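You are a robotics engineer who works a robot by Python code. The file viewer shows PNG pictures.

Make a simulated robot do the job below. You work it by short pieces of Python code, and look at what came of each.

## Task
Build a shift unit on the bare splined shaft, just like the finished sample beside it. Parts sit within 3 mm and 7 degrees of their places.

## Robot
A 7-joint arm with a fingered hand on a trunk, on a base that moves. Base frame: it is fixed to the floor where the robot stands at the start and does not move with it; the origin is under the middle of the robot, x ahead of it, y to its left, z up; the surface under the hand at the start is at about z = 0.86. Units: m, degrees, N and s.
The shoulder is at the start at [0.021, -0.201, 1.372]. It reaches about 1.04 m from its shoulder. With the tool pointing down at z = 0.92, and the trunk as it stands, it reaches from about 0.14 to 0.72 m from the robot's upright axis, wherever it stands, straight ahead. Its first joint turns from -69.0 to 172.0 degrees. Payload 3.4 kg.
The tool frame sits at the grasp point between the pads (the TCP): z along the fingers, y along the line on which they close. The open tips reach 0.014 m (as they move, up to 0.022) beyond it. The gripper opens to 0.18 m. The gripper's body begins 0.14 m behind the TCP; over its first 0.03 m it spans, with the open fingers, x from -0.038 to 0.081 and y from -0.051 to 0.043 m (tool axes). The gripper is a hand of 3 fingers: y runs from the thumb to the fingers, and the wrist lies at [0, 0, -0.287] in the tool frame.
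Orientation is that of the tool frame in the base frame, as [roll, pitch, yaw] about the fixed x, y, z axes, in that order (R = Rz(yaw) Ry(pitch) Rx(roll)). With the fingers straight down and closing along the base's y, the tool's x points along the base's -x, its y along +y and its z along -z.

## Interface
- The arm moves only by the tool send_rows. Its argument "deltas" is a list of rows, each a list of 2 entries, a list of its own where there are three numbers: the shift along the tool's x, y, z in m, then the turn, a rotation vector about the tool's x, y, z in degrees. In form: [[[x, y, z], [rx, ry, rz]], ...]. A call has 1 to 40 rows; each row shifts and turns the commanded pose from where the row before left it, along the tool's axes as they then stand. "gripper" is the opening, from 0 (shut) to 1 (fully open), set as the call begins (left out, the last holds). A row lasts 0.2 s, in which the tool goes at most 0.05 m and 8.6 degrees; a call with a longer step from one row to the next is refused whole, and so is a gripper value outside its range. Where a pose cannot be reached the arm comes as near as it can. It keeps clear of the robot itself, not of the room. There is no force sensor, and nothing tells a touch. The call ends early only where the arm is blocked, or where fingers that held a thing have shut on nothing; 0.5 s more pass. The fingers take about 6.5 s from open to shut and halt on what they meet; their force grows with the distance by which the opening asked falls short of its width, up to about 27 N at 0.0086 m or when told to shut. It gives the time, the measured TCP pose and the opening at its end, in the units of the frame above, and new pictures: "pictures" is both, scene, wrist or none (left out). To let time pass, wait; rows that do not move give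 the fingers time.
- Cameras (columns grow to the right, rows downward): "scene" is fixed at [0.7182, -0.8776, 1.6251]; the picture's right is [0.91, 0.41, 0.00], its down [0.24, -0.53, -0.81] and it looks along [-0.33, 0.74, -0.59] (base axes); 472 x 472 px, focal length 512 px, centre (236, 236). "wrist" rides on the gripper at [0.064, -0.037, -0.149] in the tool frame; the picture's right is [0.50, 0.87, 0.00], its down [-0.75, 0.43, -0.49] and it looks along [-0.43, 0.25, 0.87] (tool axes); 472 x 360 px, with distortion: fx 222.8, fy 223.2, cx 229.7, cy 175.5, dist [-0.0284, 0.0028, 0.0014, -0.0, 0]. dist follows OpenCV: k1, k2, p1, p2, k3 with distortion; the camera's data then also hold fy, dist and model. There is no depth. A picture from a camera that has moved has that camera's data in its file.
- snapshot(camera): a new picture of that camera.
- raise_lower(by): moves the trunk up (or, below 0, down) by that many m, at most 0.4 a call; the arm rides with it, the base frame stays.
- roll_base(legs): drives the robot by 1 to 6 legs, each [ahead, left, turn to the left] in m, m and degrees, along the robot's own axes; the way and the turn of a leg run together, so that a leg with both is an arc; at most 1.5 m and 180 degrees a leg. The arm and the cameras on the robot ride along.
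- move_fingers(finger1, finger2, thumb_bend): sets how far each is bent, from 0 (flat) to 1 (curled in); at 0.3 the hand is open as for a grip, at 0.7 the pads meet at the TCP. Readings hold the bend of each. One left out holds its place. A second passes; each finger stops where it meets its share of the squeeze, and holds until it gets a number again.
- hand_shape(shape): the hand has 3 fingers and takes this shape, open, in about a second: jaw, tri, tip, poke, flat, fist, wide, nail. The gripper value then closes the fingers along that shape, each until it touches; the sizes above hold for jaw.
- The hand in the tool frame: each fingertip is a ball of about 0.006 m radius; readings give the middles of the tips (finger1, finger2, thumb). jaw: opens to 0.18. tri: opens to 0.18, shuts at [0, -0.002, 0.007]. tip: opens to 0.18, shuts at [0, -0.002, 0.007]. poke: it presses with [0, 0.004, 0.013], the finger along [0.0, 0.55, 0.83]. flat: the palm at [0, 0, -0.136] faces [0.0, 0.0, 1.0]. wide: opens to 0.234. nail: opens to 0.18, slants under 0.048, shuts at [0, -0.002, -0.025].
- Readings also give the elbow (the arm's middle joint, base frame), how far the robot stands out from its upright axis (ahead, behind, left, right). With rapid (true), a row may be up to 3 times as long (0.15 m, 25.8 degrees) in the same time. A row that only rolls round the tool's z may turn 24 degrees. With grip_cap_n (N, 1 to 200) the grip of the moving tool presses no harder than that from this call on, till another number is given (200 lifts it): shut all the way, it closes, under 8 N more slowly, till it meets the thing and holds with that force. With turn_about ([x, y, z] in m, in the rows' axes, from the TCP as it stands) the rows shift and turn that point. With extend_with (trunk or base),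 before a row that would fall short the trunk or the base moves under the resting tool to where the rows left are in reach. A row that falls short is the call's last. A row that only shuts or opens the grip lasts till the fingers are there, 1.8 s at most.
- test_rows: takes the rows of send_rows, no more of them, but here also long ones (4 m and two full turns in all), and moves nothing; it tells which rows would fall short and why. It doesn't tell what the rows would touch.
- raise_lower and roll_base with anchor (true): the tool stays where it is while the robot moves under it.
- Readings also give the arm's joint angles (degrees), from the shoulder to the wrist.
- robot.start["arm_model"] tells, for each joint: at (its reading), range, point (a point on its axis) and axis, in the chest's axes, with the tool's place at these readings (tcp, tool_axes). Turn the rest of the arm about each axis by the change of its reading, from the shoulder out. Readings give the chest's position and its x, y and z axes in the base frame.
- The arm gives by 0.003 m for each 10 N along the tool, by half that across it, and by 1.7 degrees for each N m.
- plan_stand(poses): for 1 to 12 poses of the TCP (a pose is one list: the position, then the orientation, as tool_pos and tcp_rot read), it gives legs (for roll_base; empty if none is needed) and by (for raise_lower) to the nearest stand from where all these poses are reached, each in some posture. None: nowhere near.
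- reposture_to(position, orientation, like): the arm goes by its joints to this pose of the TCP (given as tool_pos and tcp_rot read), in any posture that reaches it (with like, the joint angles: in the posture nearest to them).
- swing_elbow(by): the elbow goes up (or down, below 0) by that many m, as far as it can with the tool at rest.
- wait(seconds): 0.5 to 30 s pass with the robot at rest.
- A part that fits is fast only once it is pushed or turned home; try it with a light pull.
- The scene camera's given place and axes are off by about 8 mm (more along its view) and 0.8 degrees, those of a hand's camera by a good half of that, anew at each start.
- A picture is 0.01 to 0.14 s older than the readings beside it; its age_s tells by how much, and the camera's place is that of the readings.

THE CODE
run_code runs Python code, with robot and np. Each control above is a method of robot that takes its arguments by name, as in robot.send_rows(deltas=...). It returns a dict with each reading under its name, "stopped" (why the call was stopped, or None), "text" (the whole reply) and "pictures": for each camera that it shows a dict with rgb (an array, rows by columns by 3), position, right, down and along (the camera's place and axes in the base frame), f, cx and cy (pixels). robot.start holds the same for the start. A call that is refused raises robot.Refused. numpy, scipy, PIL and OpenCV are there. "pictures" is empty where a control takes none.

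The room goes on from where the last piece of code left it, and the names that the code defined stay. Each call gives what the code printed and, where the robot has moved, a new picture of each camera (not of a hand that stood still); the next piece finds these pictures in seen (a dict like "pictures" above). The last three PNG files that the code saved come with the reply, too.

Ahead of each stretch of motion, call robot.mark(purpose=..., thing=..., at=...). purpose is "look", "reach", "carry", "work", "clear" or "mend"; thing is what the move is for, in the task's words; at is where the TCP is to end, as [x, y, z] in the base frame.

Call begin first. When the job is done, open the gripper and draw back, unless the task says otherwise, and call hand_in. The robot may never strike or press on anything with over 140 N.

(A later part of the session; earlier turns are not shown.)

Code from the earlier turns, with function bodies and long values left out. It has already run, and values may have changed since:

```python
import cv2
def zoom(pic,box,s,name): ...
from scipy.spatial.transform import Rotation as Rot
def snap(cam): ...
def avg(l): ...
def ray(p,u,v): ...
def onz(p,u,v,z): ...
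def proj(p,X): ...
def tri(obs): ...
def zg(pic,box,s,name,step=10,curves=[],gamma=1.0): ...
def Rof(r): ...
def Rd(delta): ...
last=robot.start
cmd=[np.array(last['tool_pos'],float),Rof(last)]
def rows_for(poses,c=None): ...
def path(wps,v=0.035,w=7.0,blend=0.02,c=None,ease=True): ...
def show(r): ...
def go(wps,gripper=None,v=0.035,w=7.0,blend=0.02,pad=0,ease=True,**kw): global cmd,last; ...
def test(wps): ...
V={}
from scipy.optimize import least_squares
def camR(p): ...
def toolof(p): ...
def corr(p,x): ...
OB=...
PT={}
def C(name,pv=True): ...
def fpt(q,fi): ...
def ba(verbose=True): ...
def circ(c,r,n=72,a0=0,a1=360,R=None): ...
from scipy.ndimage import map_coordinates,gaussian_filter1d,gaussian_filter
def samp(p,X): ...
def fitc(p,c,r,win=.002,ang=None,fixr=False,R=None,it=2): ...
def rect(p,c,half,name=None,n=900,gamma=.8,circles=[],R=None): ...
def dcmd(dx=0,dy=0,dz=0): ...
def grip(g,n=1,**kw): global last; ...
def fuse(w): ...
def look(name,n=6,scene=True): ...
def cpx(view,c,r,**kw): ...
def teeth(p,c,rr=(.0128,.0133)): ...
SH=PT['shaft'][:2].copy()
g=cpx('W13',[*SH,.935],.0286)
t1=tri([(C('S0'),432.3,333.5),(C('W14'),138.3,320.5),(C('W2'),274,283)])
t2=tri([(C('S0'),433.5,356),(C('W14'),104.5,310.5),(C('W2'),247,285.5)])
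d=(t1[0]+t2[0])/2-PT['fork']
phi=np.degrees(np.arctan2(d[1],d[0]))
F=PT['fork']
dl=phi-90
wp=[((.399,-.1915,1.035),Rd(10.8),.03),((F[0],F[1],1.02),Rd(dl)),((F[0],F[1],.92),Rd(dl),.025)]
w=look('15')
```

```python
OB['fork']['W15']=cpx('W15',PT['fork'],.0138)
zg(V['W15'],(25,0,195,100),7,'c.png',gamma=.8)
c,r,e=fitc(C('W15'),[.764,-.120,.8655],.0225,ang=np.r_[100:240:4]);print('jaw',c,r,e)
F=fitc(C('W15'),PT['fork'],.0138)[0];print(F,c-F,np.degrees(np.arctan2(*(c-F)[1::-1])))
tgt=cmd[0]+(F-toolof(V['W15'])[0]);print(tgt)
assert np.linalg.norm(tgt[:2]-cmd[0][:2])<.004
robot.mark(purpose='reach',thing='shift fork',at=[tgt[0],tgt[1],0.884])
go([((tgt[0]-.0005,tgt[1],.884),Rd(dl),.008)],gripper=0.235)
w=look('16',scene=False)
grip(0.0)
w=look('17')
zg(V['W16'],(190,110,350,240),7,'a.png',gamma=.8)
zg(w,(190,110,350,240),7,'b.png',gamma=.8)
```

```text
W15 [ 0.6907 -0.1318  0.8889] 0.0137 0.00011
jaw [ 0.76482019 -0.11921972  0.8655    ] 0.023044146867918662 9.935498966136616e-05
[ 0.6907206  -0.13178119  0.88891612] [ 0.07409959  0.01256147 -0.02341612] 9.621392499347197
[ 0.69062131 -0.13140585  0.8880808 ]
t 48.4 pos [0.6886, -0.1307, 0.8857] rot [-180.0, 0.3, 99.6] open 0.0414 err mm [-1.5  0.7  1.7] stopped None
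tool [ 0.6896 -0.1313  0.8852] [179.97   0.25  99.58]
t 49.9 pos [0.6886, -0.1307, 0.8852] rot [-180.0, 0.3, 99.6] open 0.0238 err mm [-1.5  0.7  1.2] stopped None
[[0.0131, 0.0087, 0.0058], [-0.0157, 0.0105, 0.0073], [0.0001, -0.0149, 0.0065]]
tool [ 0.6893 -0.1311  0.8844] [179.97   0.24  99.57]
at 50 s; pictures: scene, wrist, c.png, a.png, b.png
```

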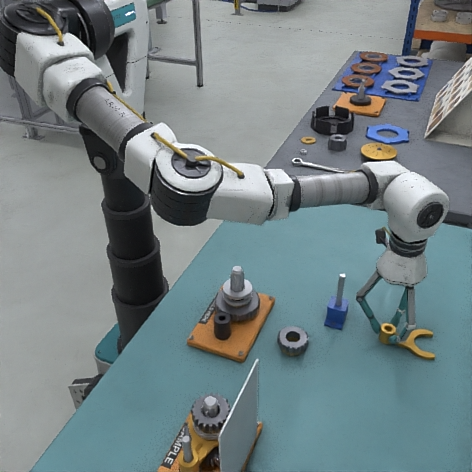

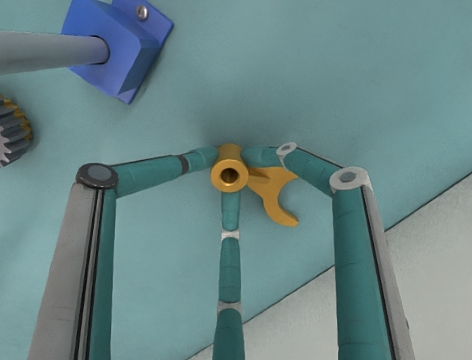

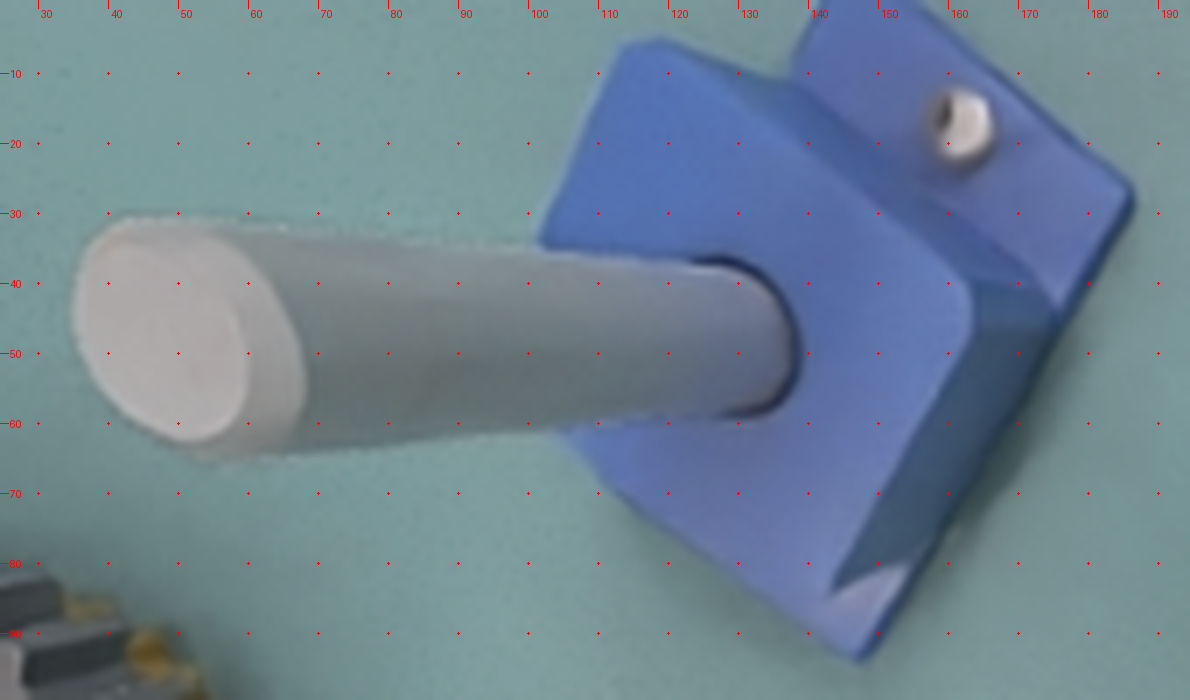

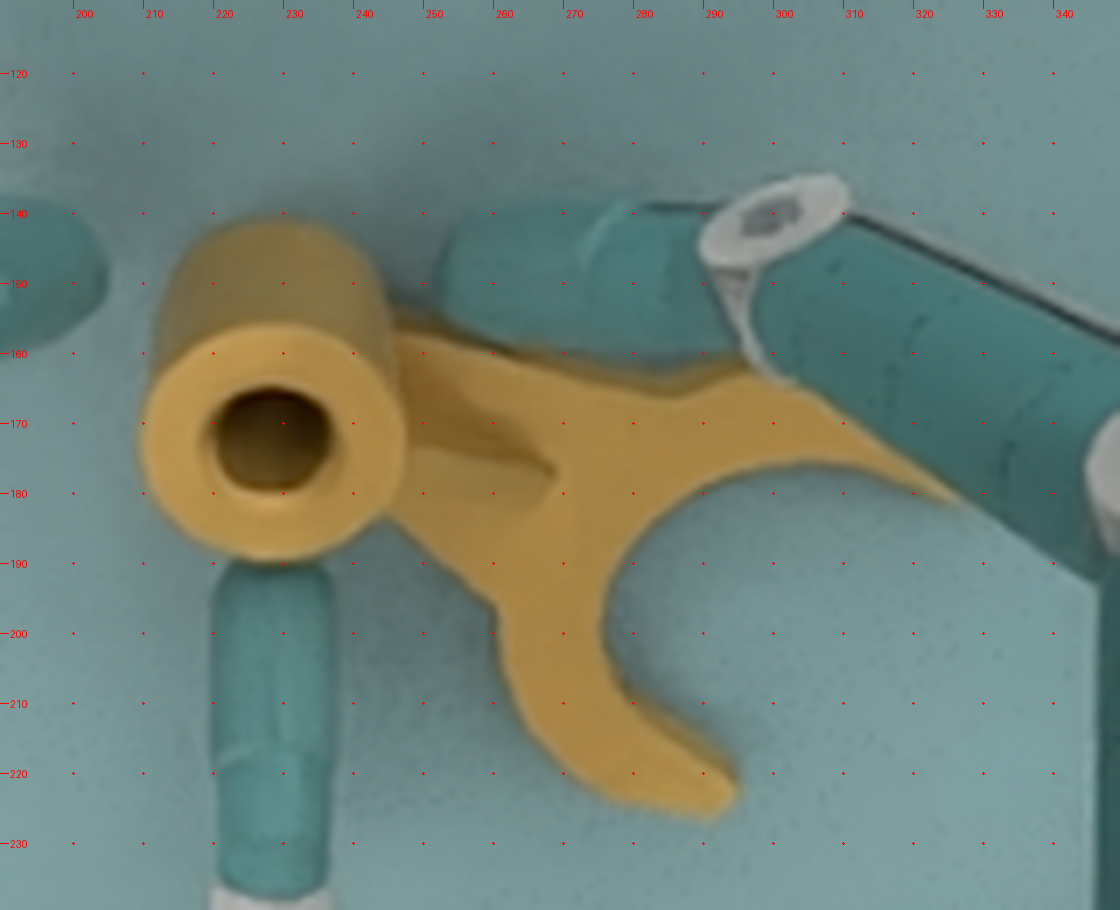

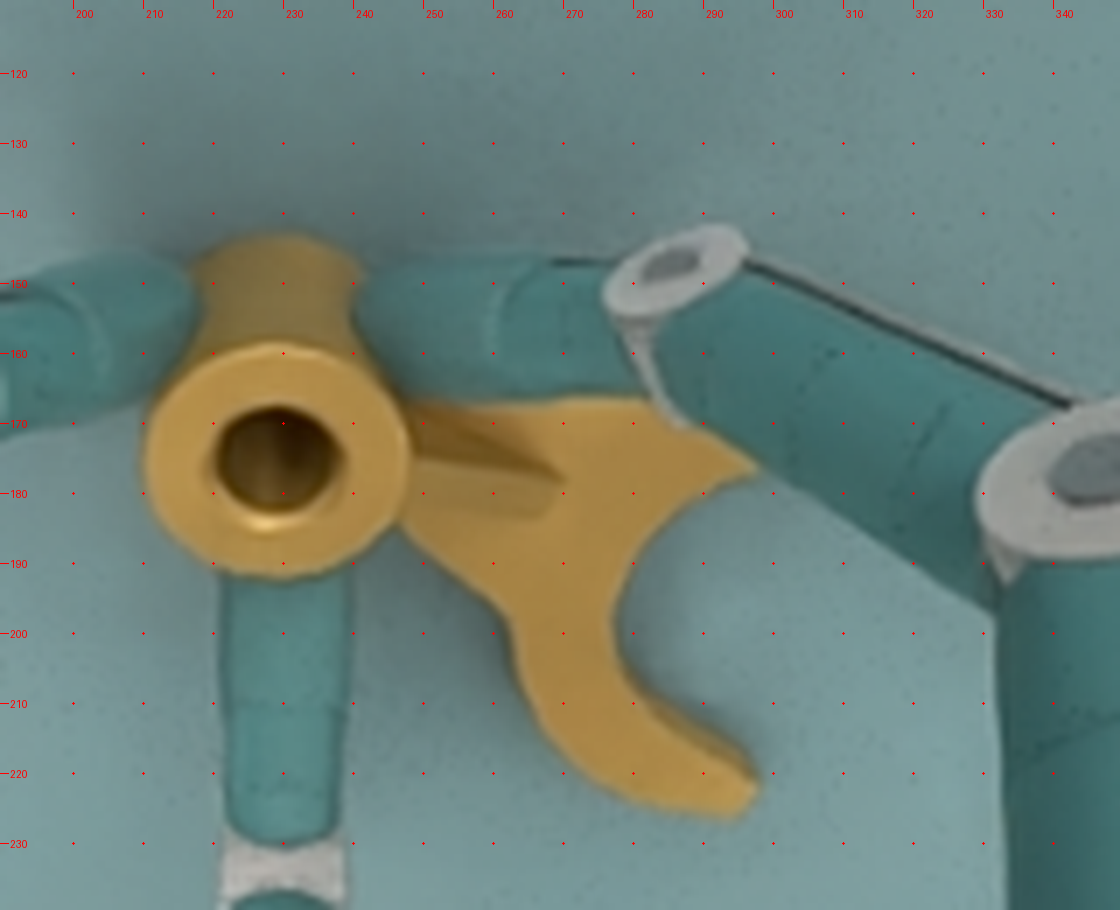

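```python
def forkfit(view,hub,phi,dz=.0235):
    p=C(view);h,r,e=fitc(p,hub,.0137)
    j0=h+[.075*np.cos(np.radians(phi)),.075*np.sin(np.radians(phi)),-dz]
    j,rj,ej=fitc(p,j0,.023,ang=phi+np.r_[150:250:3],fixr=True)
    print(view,'hub',h.round(4),round(r,4),proj(p,h)[0].round(2),'jaw',j.round(4),proj(p,j)[0].round(2),'len',np.linalg.norm((j-h)[:2]).round(4),'phi',np.degrees(np.arctan2(*(j-h)[1::-1])).round(2));return h,j
h,j=forkfit('W16',F,9.6);h,j=forkfit('W17',F,9.6)
ph0=np.degrees(np.arctan2(*(j-h)[1::-1]));B=PT['boss'].copy();SH=PT['shaft'][:2].copy()
phT=np.degrees(np.arctan2(*(SH-B[:2])[::-1]));dT=dl+phT-ph0;u=np.array([np.cos(np.radians(phT)),np.sin(np.radians(phT)),0])
off=Rot.from_euler('z',phT-ph0,degrees=True).apply(h-toolof(V['W17'])[0]);print(phT,dT,off)
pre=np.array([B[0]-off[0],B[1]-off[1],.949])-.05*u
robot.mark(purpose='carry',thing='shift fork',at=[B[0],B[1],0.945])
go([(dcmd(dz=.06),Rd(dl),.018),((.63,-.26,.98),Rd(dl+30)),((.49,-.32,.98),Rd(dT-12)),((pre[0],pre[1],.972),Rd(dT),.025),(pre,Rd(dT),.01)],v=.03,blend=.04)
w=look('18');print(last['fingertips'])
forkfit('W18',toolof(w)[0]+off,phT)
zg(w,(190,110,350,240),7,'a.png',gamma=.8)
zg(w,(0,0,472,360),3,'b.png',gamma=.8,step=20)
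zg(V['S18'],(180,260,275,350),11,'c.png',gamma=.8)
```

```text
W16 hub [ 0.6902 -0.1315  0.8889] 0.0138 [228.54 173.44] jaw [ 0.7644 -0.1192  0.8654] [300.83 197.35] len 0.0752 phi 9.4
W17 hub [ 0.6913 -0.1324  0.8889] 0.0138 [229.06 176.04] jaw [ 0.7647 -0.1174  0.8654] [302.88 197.09] len 0.0749 phi 11.53
91.53787133455666 -0.3585996980417061 [0.00165242 0.00180733 0.00453864]
t 54.8 pos [0.3986, -0.3172, 0.9515] rot [-179.9, 0.0, 179.5] open 0.024 err mm [-1.5 -0.5  2.5] stopped None
tool [ 0.3992 -0.3165  0.9503] [-1.7992e+02 -2.0000e-02  1.7951e+02]
[[0.0118, 0.0088, 0.0058], [-0.0154, 0.0107, 0.0064], [0.0001, -0.0149, 0.0065]]
W18 hub [ 0.4017 -0.3143  0.9549] 0.0136 [228.89 177.15] jaw [ 0.3987 -0.2414  0.9314] [301.67 196.39] len 0.073 phi 92.37
at 55 s; pictures: scene, wrist, a.png, b.png, c.png
```

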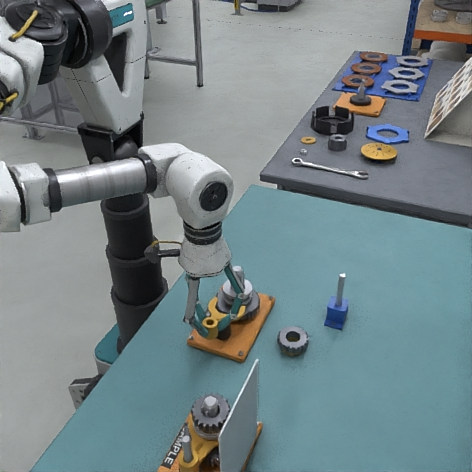

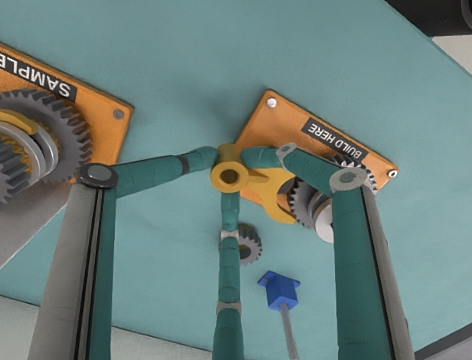

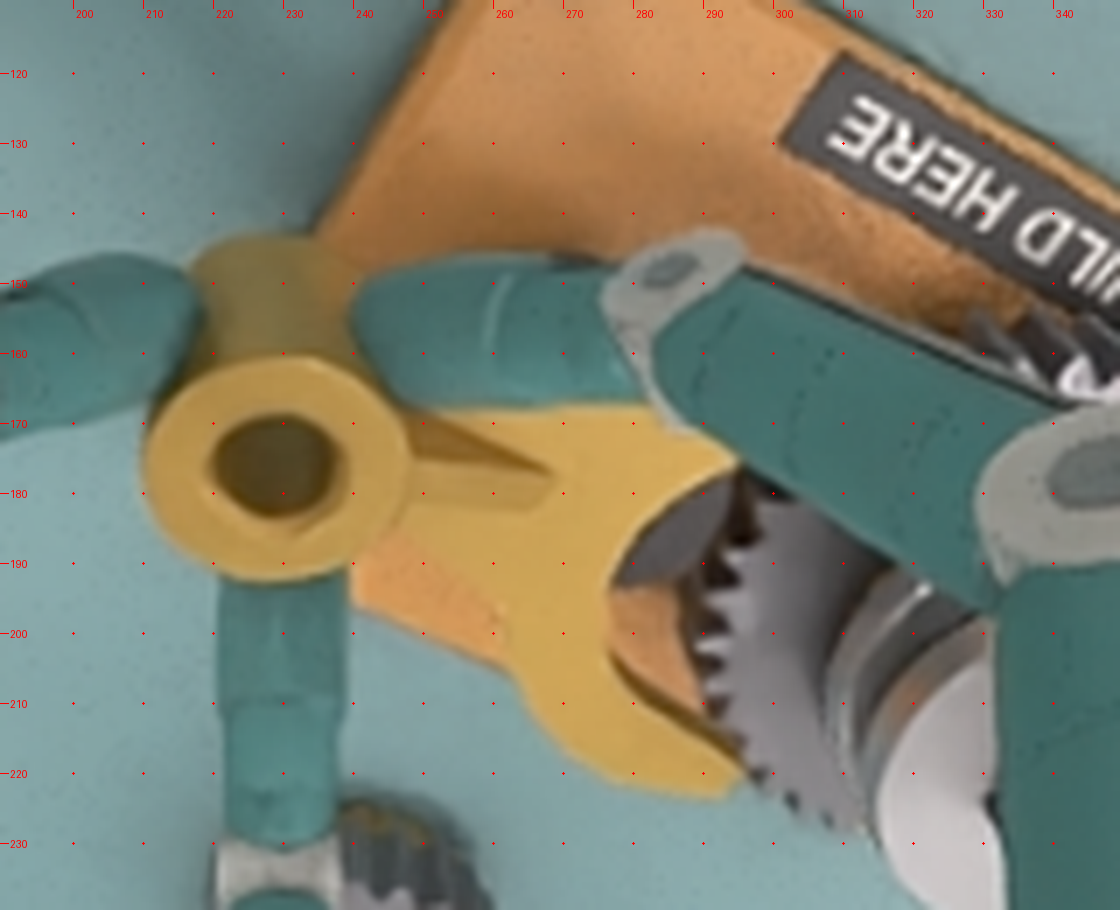

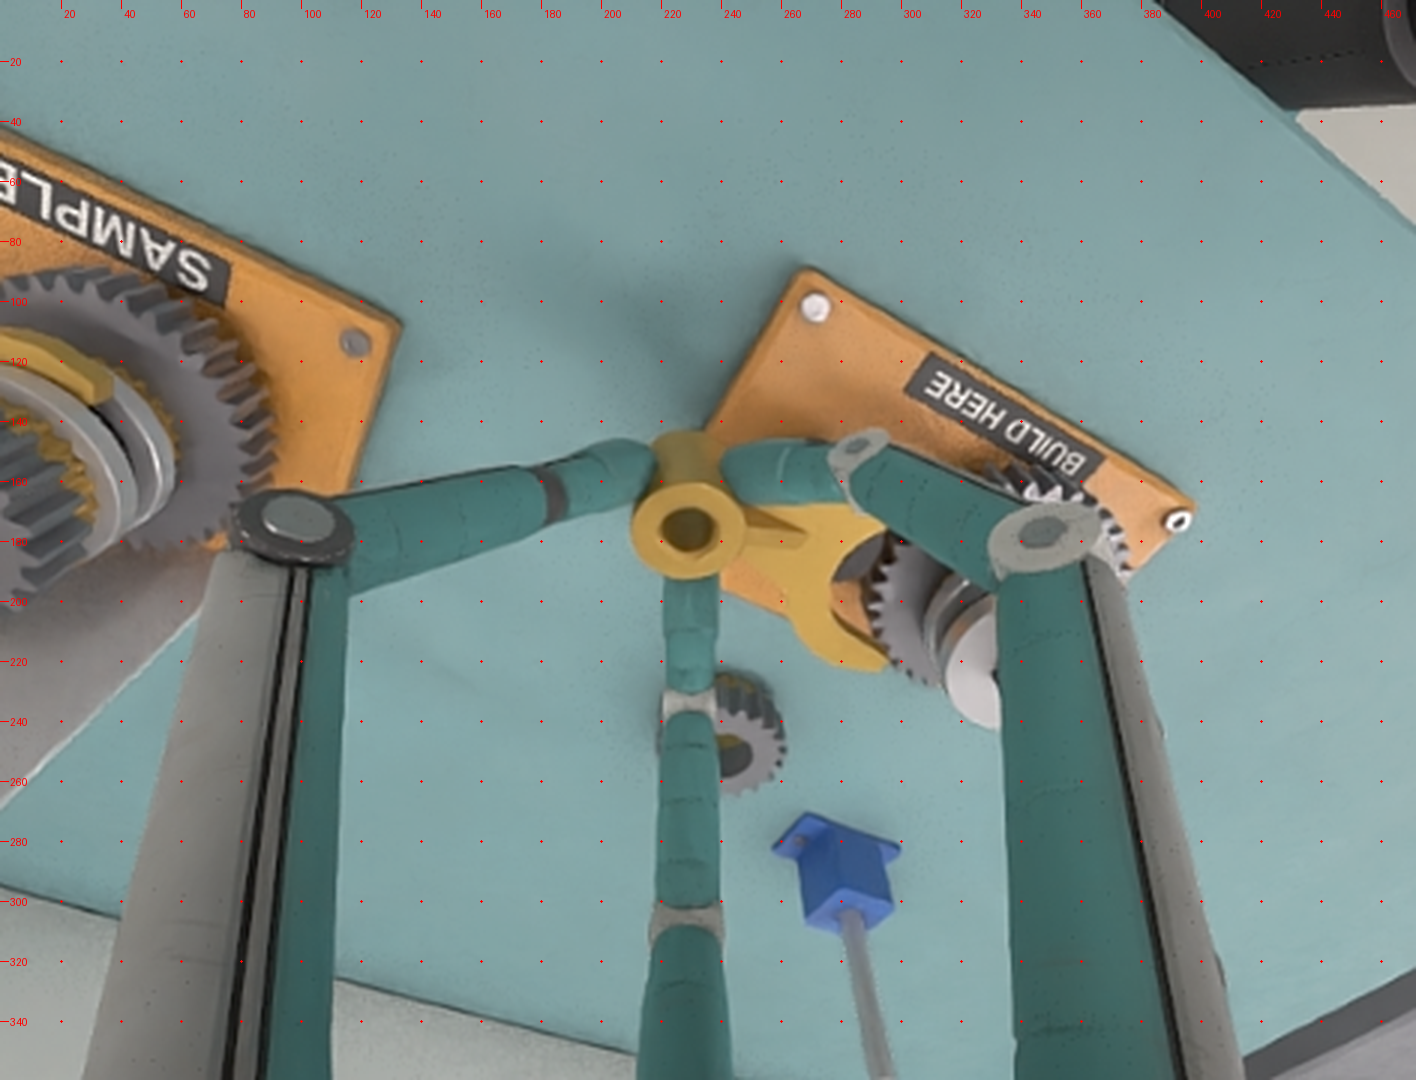

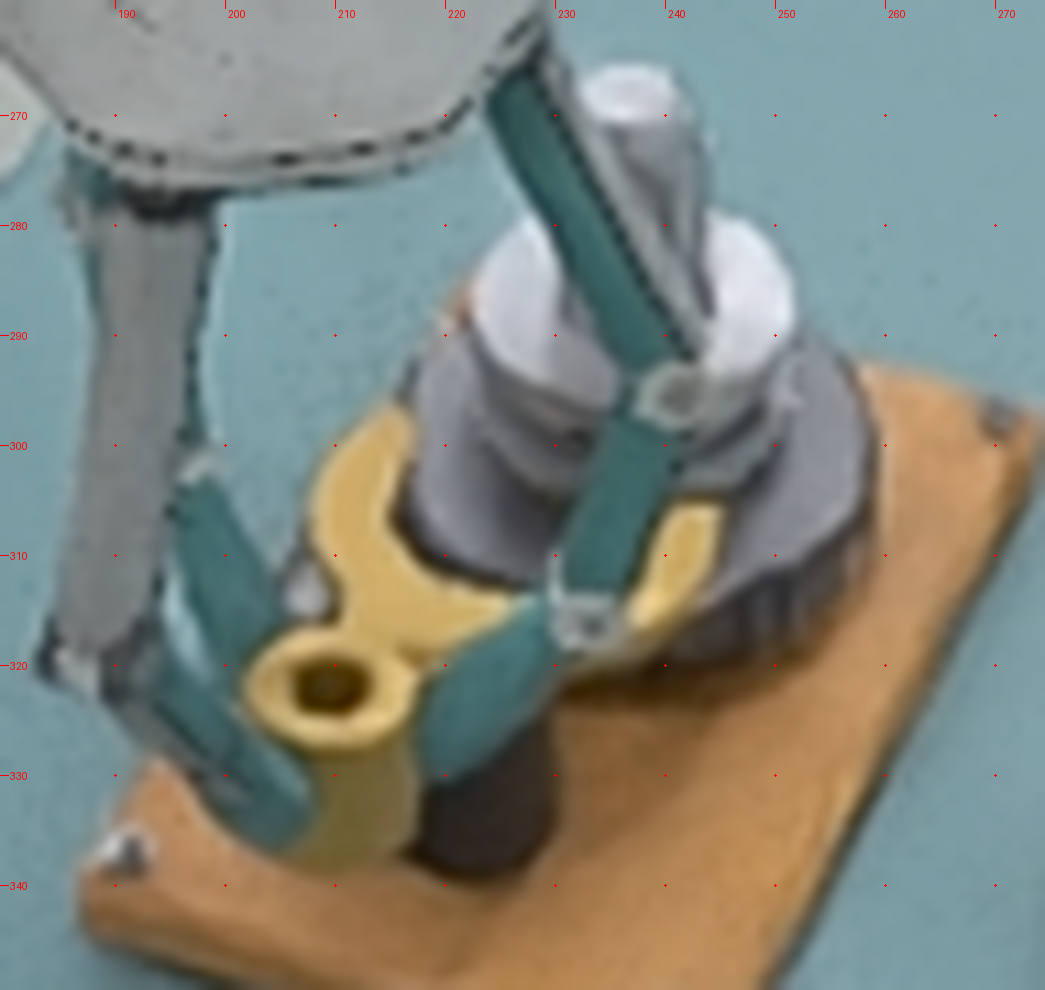

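```python
OB['s1']['W18']=(271.5,102.1);OB['s4']['W18']=(392,173.2);OB['l1']['W18']=(300.8,130);OB['l4']['W18']=(310,116.4);OB['l3']['W18']=(367.8,152.3);OB['p4']['W18']=(118,113.8)
OB['rail']['W15']=cpx('W15',onz(C('W15'),47.2,47.2,.9723),.0048,win=.0006)
OB['fork']['W16']=(228.54,173.44)
ba()
R10=Rot.from_euler('z',9.5,degrees=True);F=PT['fork']
rect(C('W16'),F+R10.apply([.04,0,-.0235]),.06,'a.png',n=1081,R=R10)
rect(C('W15'),F+R10.apply([.04,0,-.0235]),.06,'b.png',n=1081,R=R10)
zg(C('W18'),(0,80,110,210),8,'c.png',gamma=.7)
```

```text
W15 [ 0.5869 -0.1142  0.9723] 0.0046 0.0001
cost 49.85284826441356 195
S [1.3 1.5 4.1] [-0.77 -0.85  0.17]
W [ 1.5 -5.8  1.4] [-0.47 -0.19 -0.22] sd [0.3 0.5 0.7] [0.07 0.06 0.06]
finger [ 0.0763  0.0083 -0.0806  0.0924  0.0074 -0.0317] [-0.2  0.8  0.2  0.1 -0.1  1.3 -0.3  0.1 -1.1 -0.5  1.  -0.2  0.4 -0.4
 -0.8 -0.1  1.1  0.8 -0.4  1.  -0.1 -0.5 -0.5 -1.3  0.6 -0.6  1.2  0.
 -0.4 -0.3 -0.1 -0.8 -1.   0.  -0.7 -0.6]
s1 [ 0.35   -0.298   0.8768] {'S0': [0.3, -0.0], 'W0': [-0.1, -0.2], 'W1': [-0.1, 0.0], 'W2': [-0.3, -0.2], 'W5': [0.2, 0.1], 'W11': [0.0, -0.0], 'W14': [0.0, 0.2], 'W18': [-0.0, -0.0]}
s2 [ 0.4531 -0.2953  0.8768] {'S0': [0.0, 0.2], 'W0': [0.1, 0.2], 'W1': [0.1, 0.1], 'W2': [0.1, 0.2], 'W5': [-0.0, -0.6], 'W11': [0.0, -0.0], 'W14': [0.4, -0.1]}
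s3 [ 0.4487 -0.1324  0.8765] {'S0': [-0.1, -0.2], 'W0': [-0.0, 0.1], 'W2': [-0.0, 0.2], 'W8': [0.1, -0.0]}
s4 [ 0.3455 -0.1351  0.8767] {'S0': [0.3, -0.2], 'W0': [0.6, -0.2], 'W1': [-0.2, 0.1], 'W2': [0.1, -0.0], 'W8': [0.1, 0.2], 'W11': [-0.3, 0.1], 'W18': [-0.2, -0.2]}
boss [ 0.4006 -0.265   0.9206] {'S0': [-0.0, -0.3], 'W0': [-0.0, 0.1], 'W1': [-0.0, -0.1], 'W2': [0.1, -0.1], 'W5': [-0.3, 0.0], 'W8': [-0.0, -0.0], 'W11': [0.1, -0.2], 'W14': [-0.0, -0.0]}
shaft [ 0.3986 -0.1898  0.9833] {'S0': [0.0, 0.1], 'W0': [-0.2, 0.1], 'W2': [0.1, 0.0], 'W8': [0.1, -0.0], 'W14': [-0.0, 0.1]}
sg [ 0.53   -0.225   0.8865] {'S0': [-0.2, 0.0], 'W0': [-0.1, 0.0], 'W1': [0.1, -0.2], 'W2': [0.1, -0.1], 'W5': [-0.1, 0.1], 'W8': [-0.2, -0.0], 'W14': [0.0, -0.1]}
smp [ 0.4863 -0.4772  0.9818] {'S0': [-0.2, 0.3], 'W0': [0.4, 0.2], 'W1': [0.0, 0.1]}
smprail [ 0.4887 -0.5521  0.9967] {'S0': [0.1, -0.1], 'W0': [-0.0, -0.1], 'W1': [-0.1, -0.0]}
rail [ 0.5865 -0.1143  0.9723] {'S0': [-0.1, 0.3], 'W0': [0.1, 0.4], 'W2': [-0.0, -0.1], 'W11': [0.0, 0.1], 'W14': [-0.0, -0.0], 'W15': [0.0, -0.0]}
fork [ 0.6903 -0.1322  0.8882] {'S0': [0.3, 0.2], 'W0': [-0.2, -0.1], 'W1': [-0.1, 0.1], 'W2': [0.2, 0.2], 'W11': [0.0, 0.2], 'W14': [0.2, 0.0], 'W15': [-0.1, -0.1], 'W16': [-0.1, 0.0]}
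p1 [ 0.4381 -0.5855  0.8766] {'W0': [0.0, -0.0], 'W1': [-0.0, 0.0]}
p4 [ 0.4336 -0.4228  0.8766] {'W0': [-0.5, 0.0], 'W1': [0.2, 0.0], 'W11': [-0.2, -0.1], 'W18': [0.2, 0.0]}
p3 [ 0.5365 -0.4202  0.8766] {'W1': [0.1, 0.3], 'W2': [-0.1, -0.2], 'W11': [-0.0, 0.0]}
l1 [ 0.3581 -0.2562  0.8761] {'S0': [-0.0, 0.2], 'W0': [-0.2, -0.1], 'W1': [0.4, -0.1], 'W2': [0.0, -0.4], 'W5': [0.3, 0.1], 'W11': [-0.0, 0.0], 'W14': [-0.3, 0.1], 'W18': [-0.2, 0.2]}
l2 [ 0.3557 -0.1762  0.8751] {'S0': [-0.0, -0.2], 'W0': [-0.4, -0.0], 'W2': [0.0, -0.1]}
l3 [ 0.3407 -0.1767  0.8752] {'S0': [-0.2, 0.3], 'W0': [-0.1, -0.0], 'W2': [-0.2, 0.3], 'W11': [0.2, 0.8], 'W14': [-0.1, -0.1], 'W18': [0.7, -0.2]}
l4 [ 0.3428 -0.2567  0.8757] {'S0': [0.0, -0.1], 'W0': [0.2, -0.4], 'W2': [0.1, 0.3], 'W5': [-0.1, -0.0], 'W11': [0.4, -0.2], 'W14': [0.0, -0.2], 'W18': [-0.1, 0.5]}
sign1 [ 0.5477 -0.5648  1.0588] {'S0': [-0.1, 0.1], 'W0': [0.1, 0.1]}
sign2 [ 0.5432 -0.4365  1.0584] {'S0': [0.2, -0.3], 'W1': [-0.2, -0.1]}
big [0.3387 0.1521 0.885 ] {'S0': [-0.1, 0.3], 'W0': [0.1, 0.1], 'W3': [-0.0, 0.0]}
wr [0.2955 0.4776 0.8681] {'S0': [-0.0, -0.2], 'W3': [-0.0, -0.1]}
slv [0.5893 0.1531 0.8834] {'W9': [0.0, -0.0], 'W5': [0.0, -0.0], 'W8': [0.0, -0.0], 'S0': [0.1, -0.2]}
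slv2 [ 0.3995 -0.1894  0.9347] {'W14': [0.0, 0.1], 'S0': [-0.2, 0.1]}
at 55 s; pictures: a.png, b.png, c.png
```

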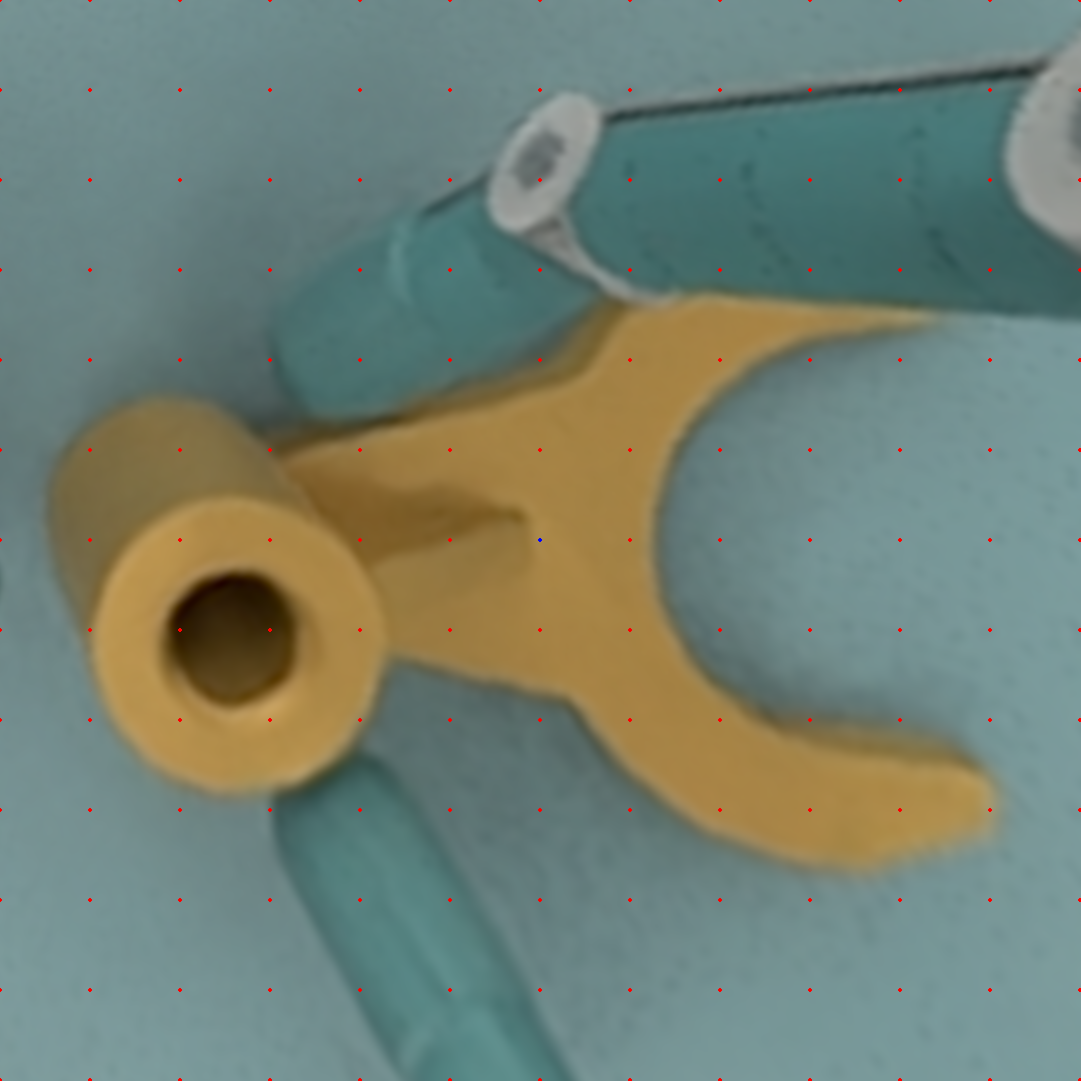

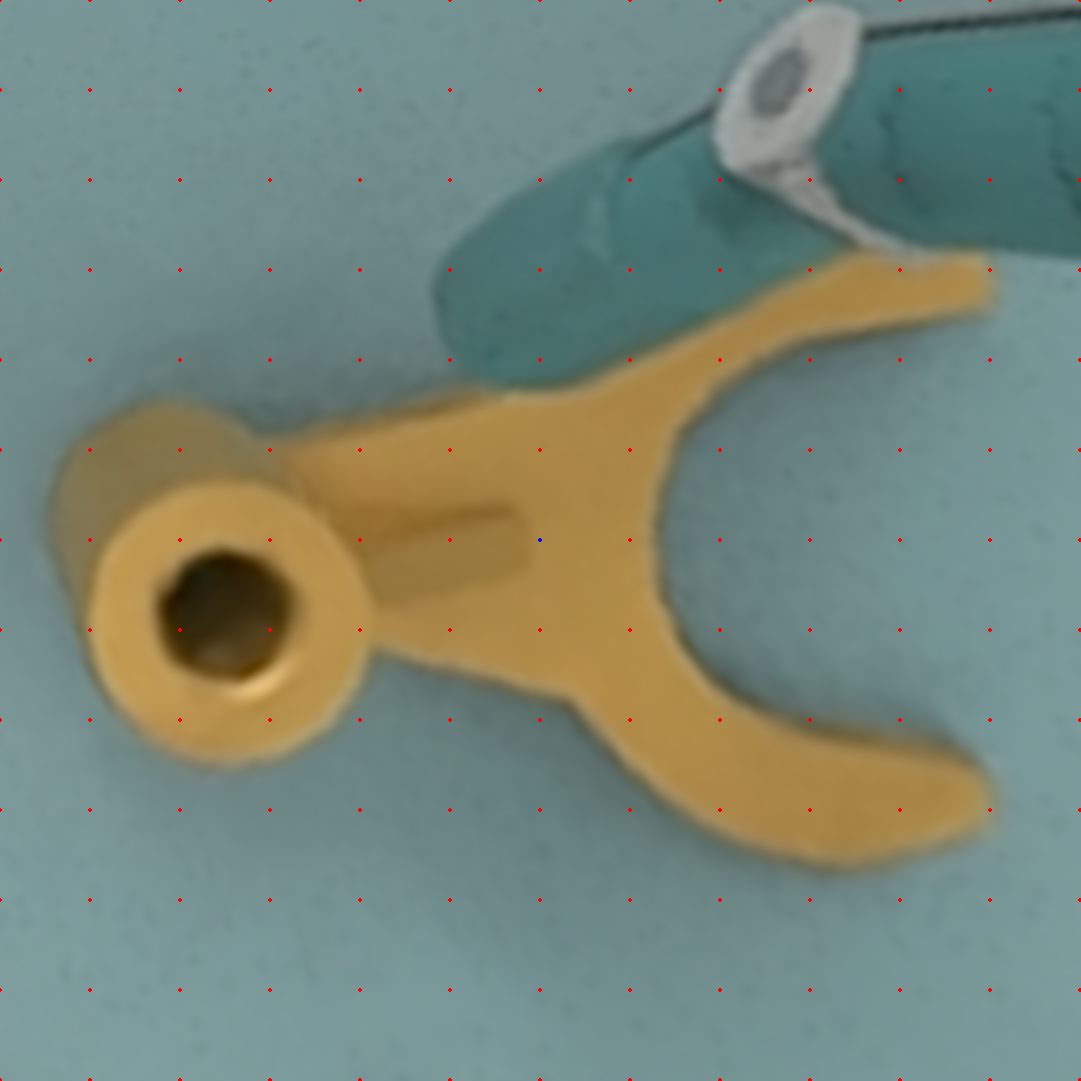

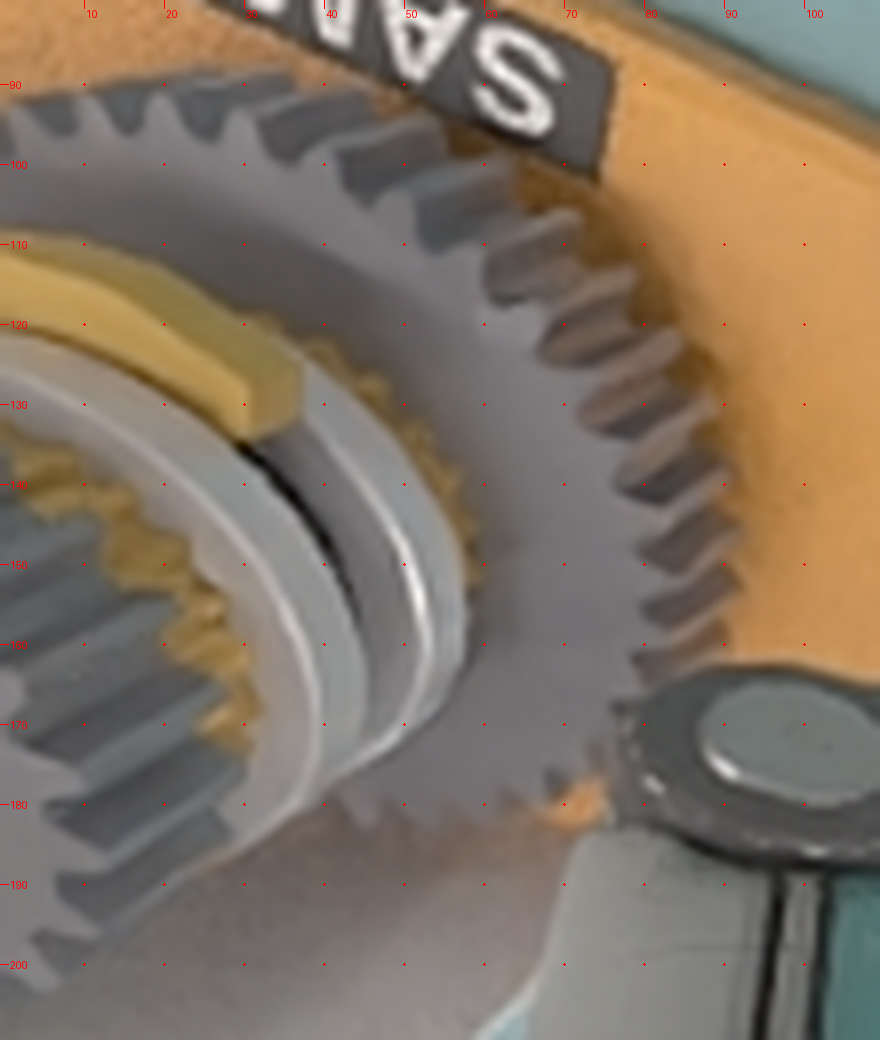

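```python
def fork_outline():
    a=np.radians(np.linspace(151,90,12));b=np.radians(np.linspace(100,180,14))
    h=[(9,11)]+list(zip(75+36.2*np.cos(a),36.2*np.sin(a)))+[(89,33),(90,31.8),(90,27),(88.8,25.8)]+list(zip(75+22.8*np.cos(b),22.8*np.sin(b)))
    h=np.array(h);o=np.vstack([h,(h*[1,-1])[::-1][1:]])/1000
    s=np.r_[0,np.cumsum(np.linalg.norm(np.diff(o,axis=0),axis=1))];t=np.arange(0,s[-1],.0012)
    P=np.stack([np.interp(t,s,o[:,0]),np.interp(t,s,o[:,1])],1);T=np.gradient(P,axis=0);T/=np.linalg.norm(T,axis=1)[:,None]
    return P,np.stack([-T[:,1],T[:,0]],1)
FO,FN=fork_outline();FT=.006;FH=.028
def fork_edges(p,pos,R):
    cam=R.inv().apply(p['position']-pos);P=[];N=[];K=[]
    for q,n in zip(FO,FN):
        front=(cam[:2]-q)@n>0
        P.append([*q,FT]);N.append([*n,0]);K.append(1 if front else 0)
    for a in np.radians(np.arange(0,360,6)):
        n=np.array([np.cos(a),np.sin(a)]);q=.0139*n;front=(cam[:2]-q)@n>0
        P.append([*q,FH]);N.append([*n,0]);K.append(1 if front else 0)
        if front and n[0]<.4 and (cam[:2]-q)@n>.6*np.linalg.norm(cam[:2]): P.append([*q,0]);N.append([*n,0]);K.append(2)
    P=np.array(P);N=np.array(N);K=np.array(K)
    vis=np.ones(len(P),bool)
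    for z in np.linspace(.007,FH,8):
        s=(z-P[:,2])/(cam[2]-P[:,2]);Q=P+(cam-P)*s[:,None];vis&=~((P[:,2]==FT)&(np.linalg.norm(Q[:,:2],axis=1)<.016))
    return P[vis],N[vis],K[vis]
def pix(p,uv):
    im=p['rgb'].astype(float);return np.stack([map_coordinates(im[...,k],[uv[...,1],uv[...,0]],order=3,mode='nearest') for k in range(3)],-1)
def fork_pose(views,pos,R,masks={},zprior=None,its=4):
    for it in range(its):
        D=[]
        for v in views:
            p=C(v);P,N,K=fork_edges(p,pos,R);uv=proj(p,pos+R.apply(P));T=np.stack([-N[:,1],N[:,0],N[:,2]],1)
            t=proj(p,pos+R.apply(P+T*1e-4))-uv;n=np.stack([t[:,1],-t[:,0]],1);n/=np.linalg.norm(n,axis=1)[:,None]
            n*=np.sign(((proj(p,pos+R.apply(P+N*1e-4))-uv)*n).sum(1))[:,None]
            wn=(3.5 if it<1 else 1.8) if v[0]=='W' else (2.2 if it<1 else 1.3);s=np.linspace(-wn,wn,41)
            I=pix(p,uv[:,None]+n[:,None]*s[None,:,None]);g=np.linalg.norm(gaussian_filter1d(I,2,axis=1,order=1,mode='nearest'),axis=2);k=g.argmax(1)
            e=uv+n*s[k][:,None];ins=pix(p,e-1.3*n)
            ok=(k>4)&(k<36)&(ins[:,0]>ins[:,2]*1.6)&(ins[:,1]>ins[:,0]*.7)
            for m in masks.get(v,[]): ok&=np.array([cv2.pointPolygonTest(np.array(m,np.float32),(float(a),float(b)),False)<0 for a,b in uv])
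            D.append((p,P[ok],e[ok],n[ok],np.where(K[ok]==0,.3,.5)))
        def f(x):
            Rr=Rot.from_rotvec(x[3:])*R;r=[((proj(p,pos+x[:3]+Rr.apply(P))-e)*n).sum(1)/sg for p,P,e,n,sg in D]
            if zprior: r.append([((pos+x[:3]+Rr.apply([0,0,.018]))[2]-zprior[0])/zprior[1]]*4)
            return np.concatenate(r)
        s=least_squares(f,np.zeros(6),loss='cauchy',x_scale=.001);pos=pos+s.x[:3];R=Rot.from_rotvec(s.x[3:])*R
    sd=np.sqrt(np.diag(np.linalg.inv(s.jac.T@s.jac)))
    print(views,'pos',pos.round(4),'rpy',R.as_euler('xyz',degrees=True).round(2),'n',[len(d[1]) for d in D],'med',np.median(abs(s.fun)).round(2),'sd',(sd[:3]*1e3).round(2),np.degrees(sd[3:]).round(2))
    print('   tips bottom',(pos+R.apply([[.09,.028,0],[.09,-.028,0],[.075,0,0]])).round(4).tolist())
    return pos,R
def fork_curves(pos,R): return [pos+R.apply(np.c_[FO,np.full(len(FO),FT)]),circ(pos+R.apply([0,0,FH]),.0139,R=R),circ(pos,.0139,R=R)]
MW=[[(238,146),(275,140),(300,138),(400,160),(400,300),(329,300),(329,200),(280,170),(240,170)],[(170,140),(218,145),(218,162),(208,172),(170,180)]]
p0=F-[0,0,FH]
fork_pose(['W15','W16','S0'],p0,R10,{'W15':[[(266,120),(340,120),(340,165),(312,154),(270,152)]],'W16':[[(250,130),(400,130),(400,200),(340,195),(296,166),(250,162)]]})
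fork_pose(['S0'],p0,R10)
fork_pose(['W17','S17'],p0,Rot.from_euler('z',11.5,degrees=True),{'W17':MW})
fp,fR=fork_pose(['W18','S18'],np.array([.4017,-.315,.926]),Rot.from_euler('xyz',[0,2,92],degrees=True),{'W18':MW})
fork_pose(['W18'],fp,fR,{'W18':MW})
zg(C('W18'),(190,110,350,240),7,'a.png',gamma=.8,curves=fork_curves(fp,fR)+[circ([*PT['slv2'][:2],z],.029,a0=220,a1=330) for z in (.9347,.9277,.9177,.9107)])
zg(C('S18'),(185,275,265,350),13,'c.png',gamma=.8,curves=fork_curves(fp,fR))
```

```text
['W15', 'W16', 'S0'] pos [ 0.6902 -0.1321  0.8599] rpy [0.29 0.56 9.78] n [241, 210, 289] med 0.59 sd [0.06 0.08 0.11] [0.13 0.09 0.06]
   tips bottom [[0.7741, -0.0893, 0.8592], [0.7836, -0.1444, 0.8589], [0.7641, -0.1194, 0.8592]]
['S0'] pos [ 0.69   -0.1476  0.8747] rpy [-1.44  0.97 10.66] n [284] med 0.44 sd [0.12 3.81 3.7 ] [0.37 0.47 0.53]
   tips bottom [[0.7732, -0.1035, 0.8725], [0.7836, -0.1585, 0.8739], [0.7637, -0.1338, 0.8734]]
['W17', 'S17'] pos [ 0.6909 -0.1329  0.8606] rpy [-0.19  1.07 11.74] n [180, 257] med 0.44 sd [0.07 0.1  0.12] [0.18 0.1  0.1 ]
   tips bottom [[0.7733, -0.0872, 0.8588], [0.7847, -0.142, 0.859], [0.7643, -0.1176, 0.8592]]
['W18', 'S18'] pos [ 0.4013 -0.3159  0.927 ] rpy [ 1.48  3.67 91.13] n [179, 218] med 0.61 sd [0.12 0.08 0.14] [0.11 0.21 0.11]
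   tips bottom [[0.3715, -0.2266, 0.922], [0.4275, -0.2256, 0.9205], [0.3998, -0.241, 0.9222]]
['W18'] pos [ 0.4006 -0.3164  0.9281] rpy [ 1.78  3.84 91.01] n [179] med 0.59 sd [0.3  0.21 0.53] [0.2  0.26 0.14]
   tips bottom [[0.371, -0.2271, 0.9229], [0.427, -0.2262, 0.9212], [0.3992, -0.2416, 0.9231]]
at 55 s; pictures: a.png, c.png
```

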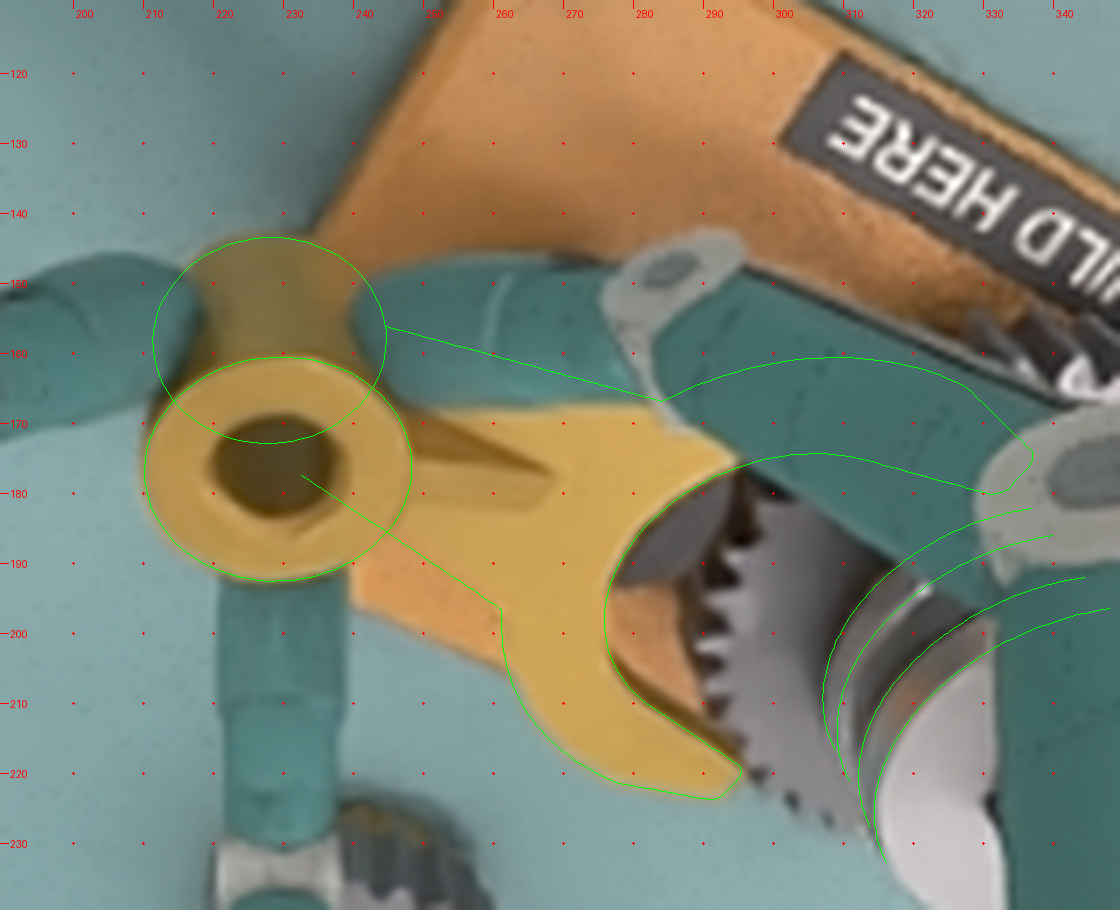

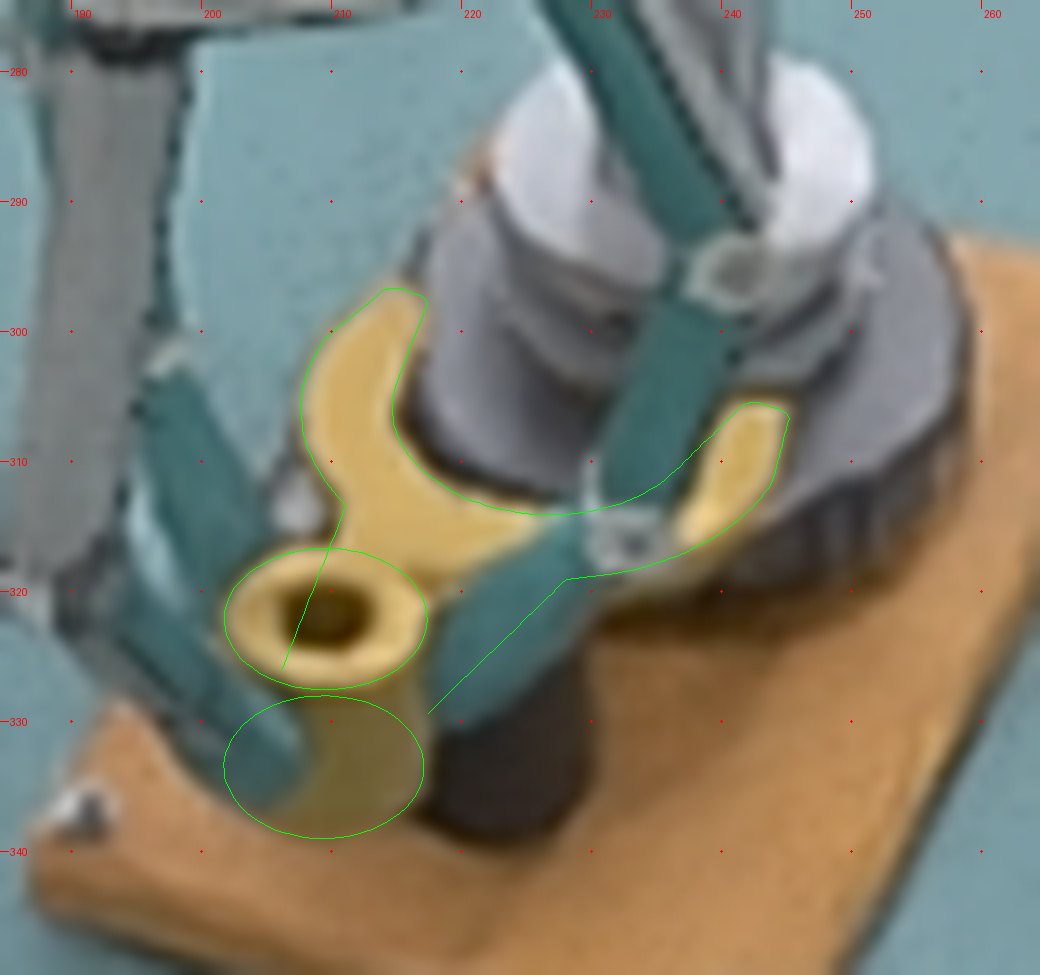

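```python
B=PT['boss'].copy();SH=PT['shaft'][:2].copy()
def hand_for(fp,fR,tp,tR):
    dR=tR*fR.inv();return (np.array(tp)+dR.apply(cmd[0]-fp),dR*cmd[1])
tR=Rot.from_euler('xyz',[.25,.9,91.2],degrees=True)
tp=np.array([B[0],B[1],.9216])-.034*u
q=hand_for(fp,fR,tp,tR);print(q[0],q[1].as_euler('xyz',degrees=True))
robot.mark(purpose='carry',thing='shift fork',at=(q[0]+.034*u).tolist())
go([(*q,.005)],w=1.2)
w=look('19');print(last['fingertips'])
print({k:proj(C('W19'),PT[k])[0].round(1) for k in ('s1','s2','s4','p4','l1','l3','l4')})
zg(w,(0,0,472,360),3,'b.png',gamma=.8,step=20)
fp,fR=fork_pose(['W19','S19'],tp,tR,{'W19':MW})
slc=[circ([*PT['slv2'][:2],z],.029,a0=220,a1=330) for z in (.9347,.9277,.9177,.9107)]
zg(C('W19'),(190,110,350,240),7,'a.png',gamma=.8,curves=fork_curves(fp,fR)+slc)
zg(C('S19'),(185,275,265,350),13,'c.png',gamma=.8,curves=fork_curves(fp,fR))
```

```text
[ 0.39991184 -0.30085542  0.94349699] [177.20051881   1.16176707 179.73089256]
t 56.6 pos [0.3992, -0.3014, 0.9455] rot [177.2, 1.2, 179.5] open 0.0241 err mm [-0.7 -0.5  2. ] stopped None
tool [ 0.3994 -0.3006  0.9449] [177.2    1.25 179.49]
[[0.0118, 0.0088, 0.0058], [-0.0154, 0.0107, 0.0064], [0.0001, -0.0149, 0.0065]]
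{'s1': array([256.1,  91.3]), 's2': array([207.5, 176.7]), 's4': array([380.4, 163.5]), 'p4': array([ 93.6, 105.5]), 'l1': array([287.3, 120.7]), 'l3': array([356.9, 142.6]), 'l4': array([296.6, 106.6])}
['W19', 'S19'] pos [ 0.4018 -0.2989  0.9217] rpy [-0.14  0.7  91.28] n [173, 215] med 0.55 sd [0.14 0.09 0.14] [0.11 0.24 0.11]
   tips bottom [[0.3718, -0.2096, 0.9205], [0.4278, -0.2083, 0.9207], [0.4001, -0.2239, 0.9208]]
at 57 s; pictures: scene, wrist, b.png, a.png, c.png
```

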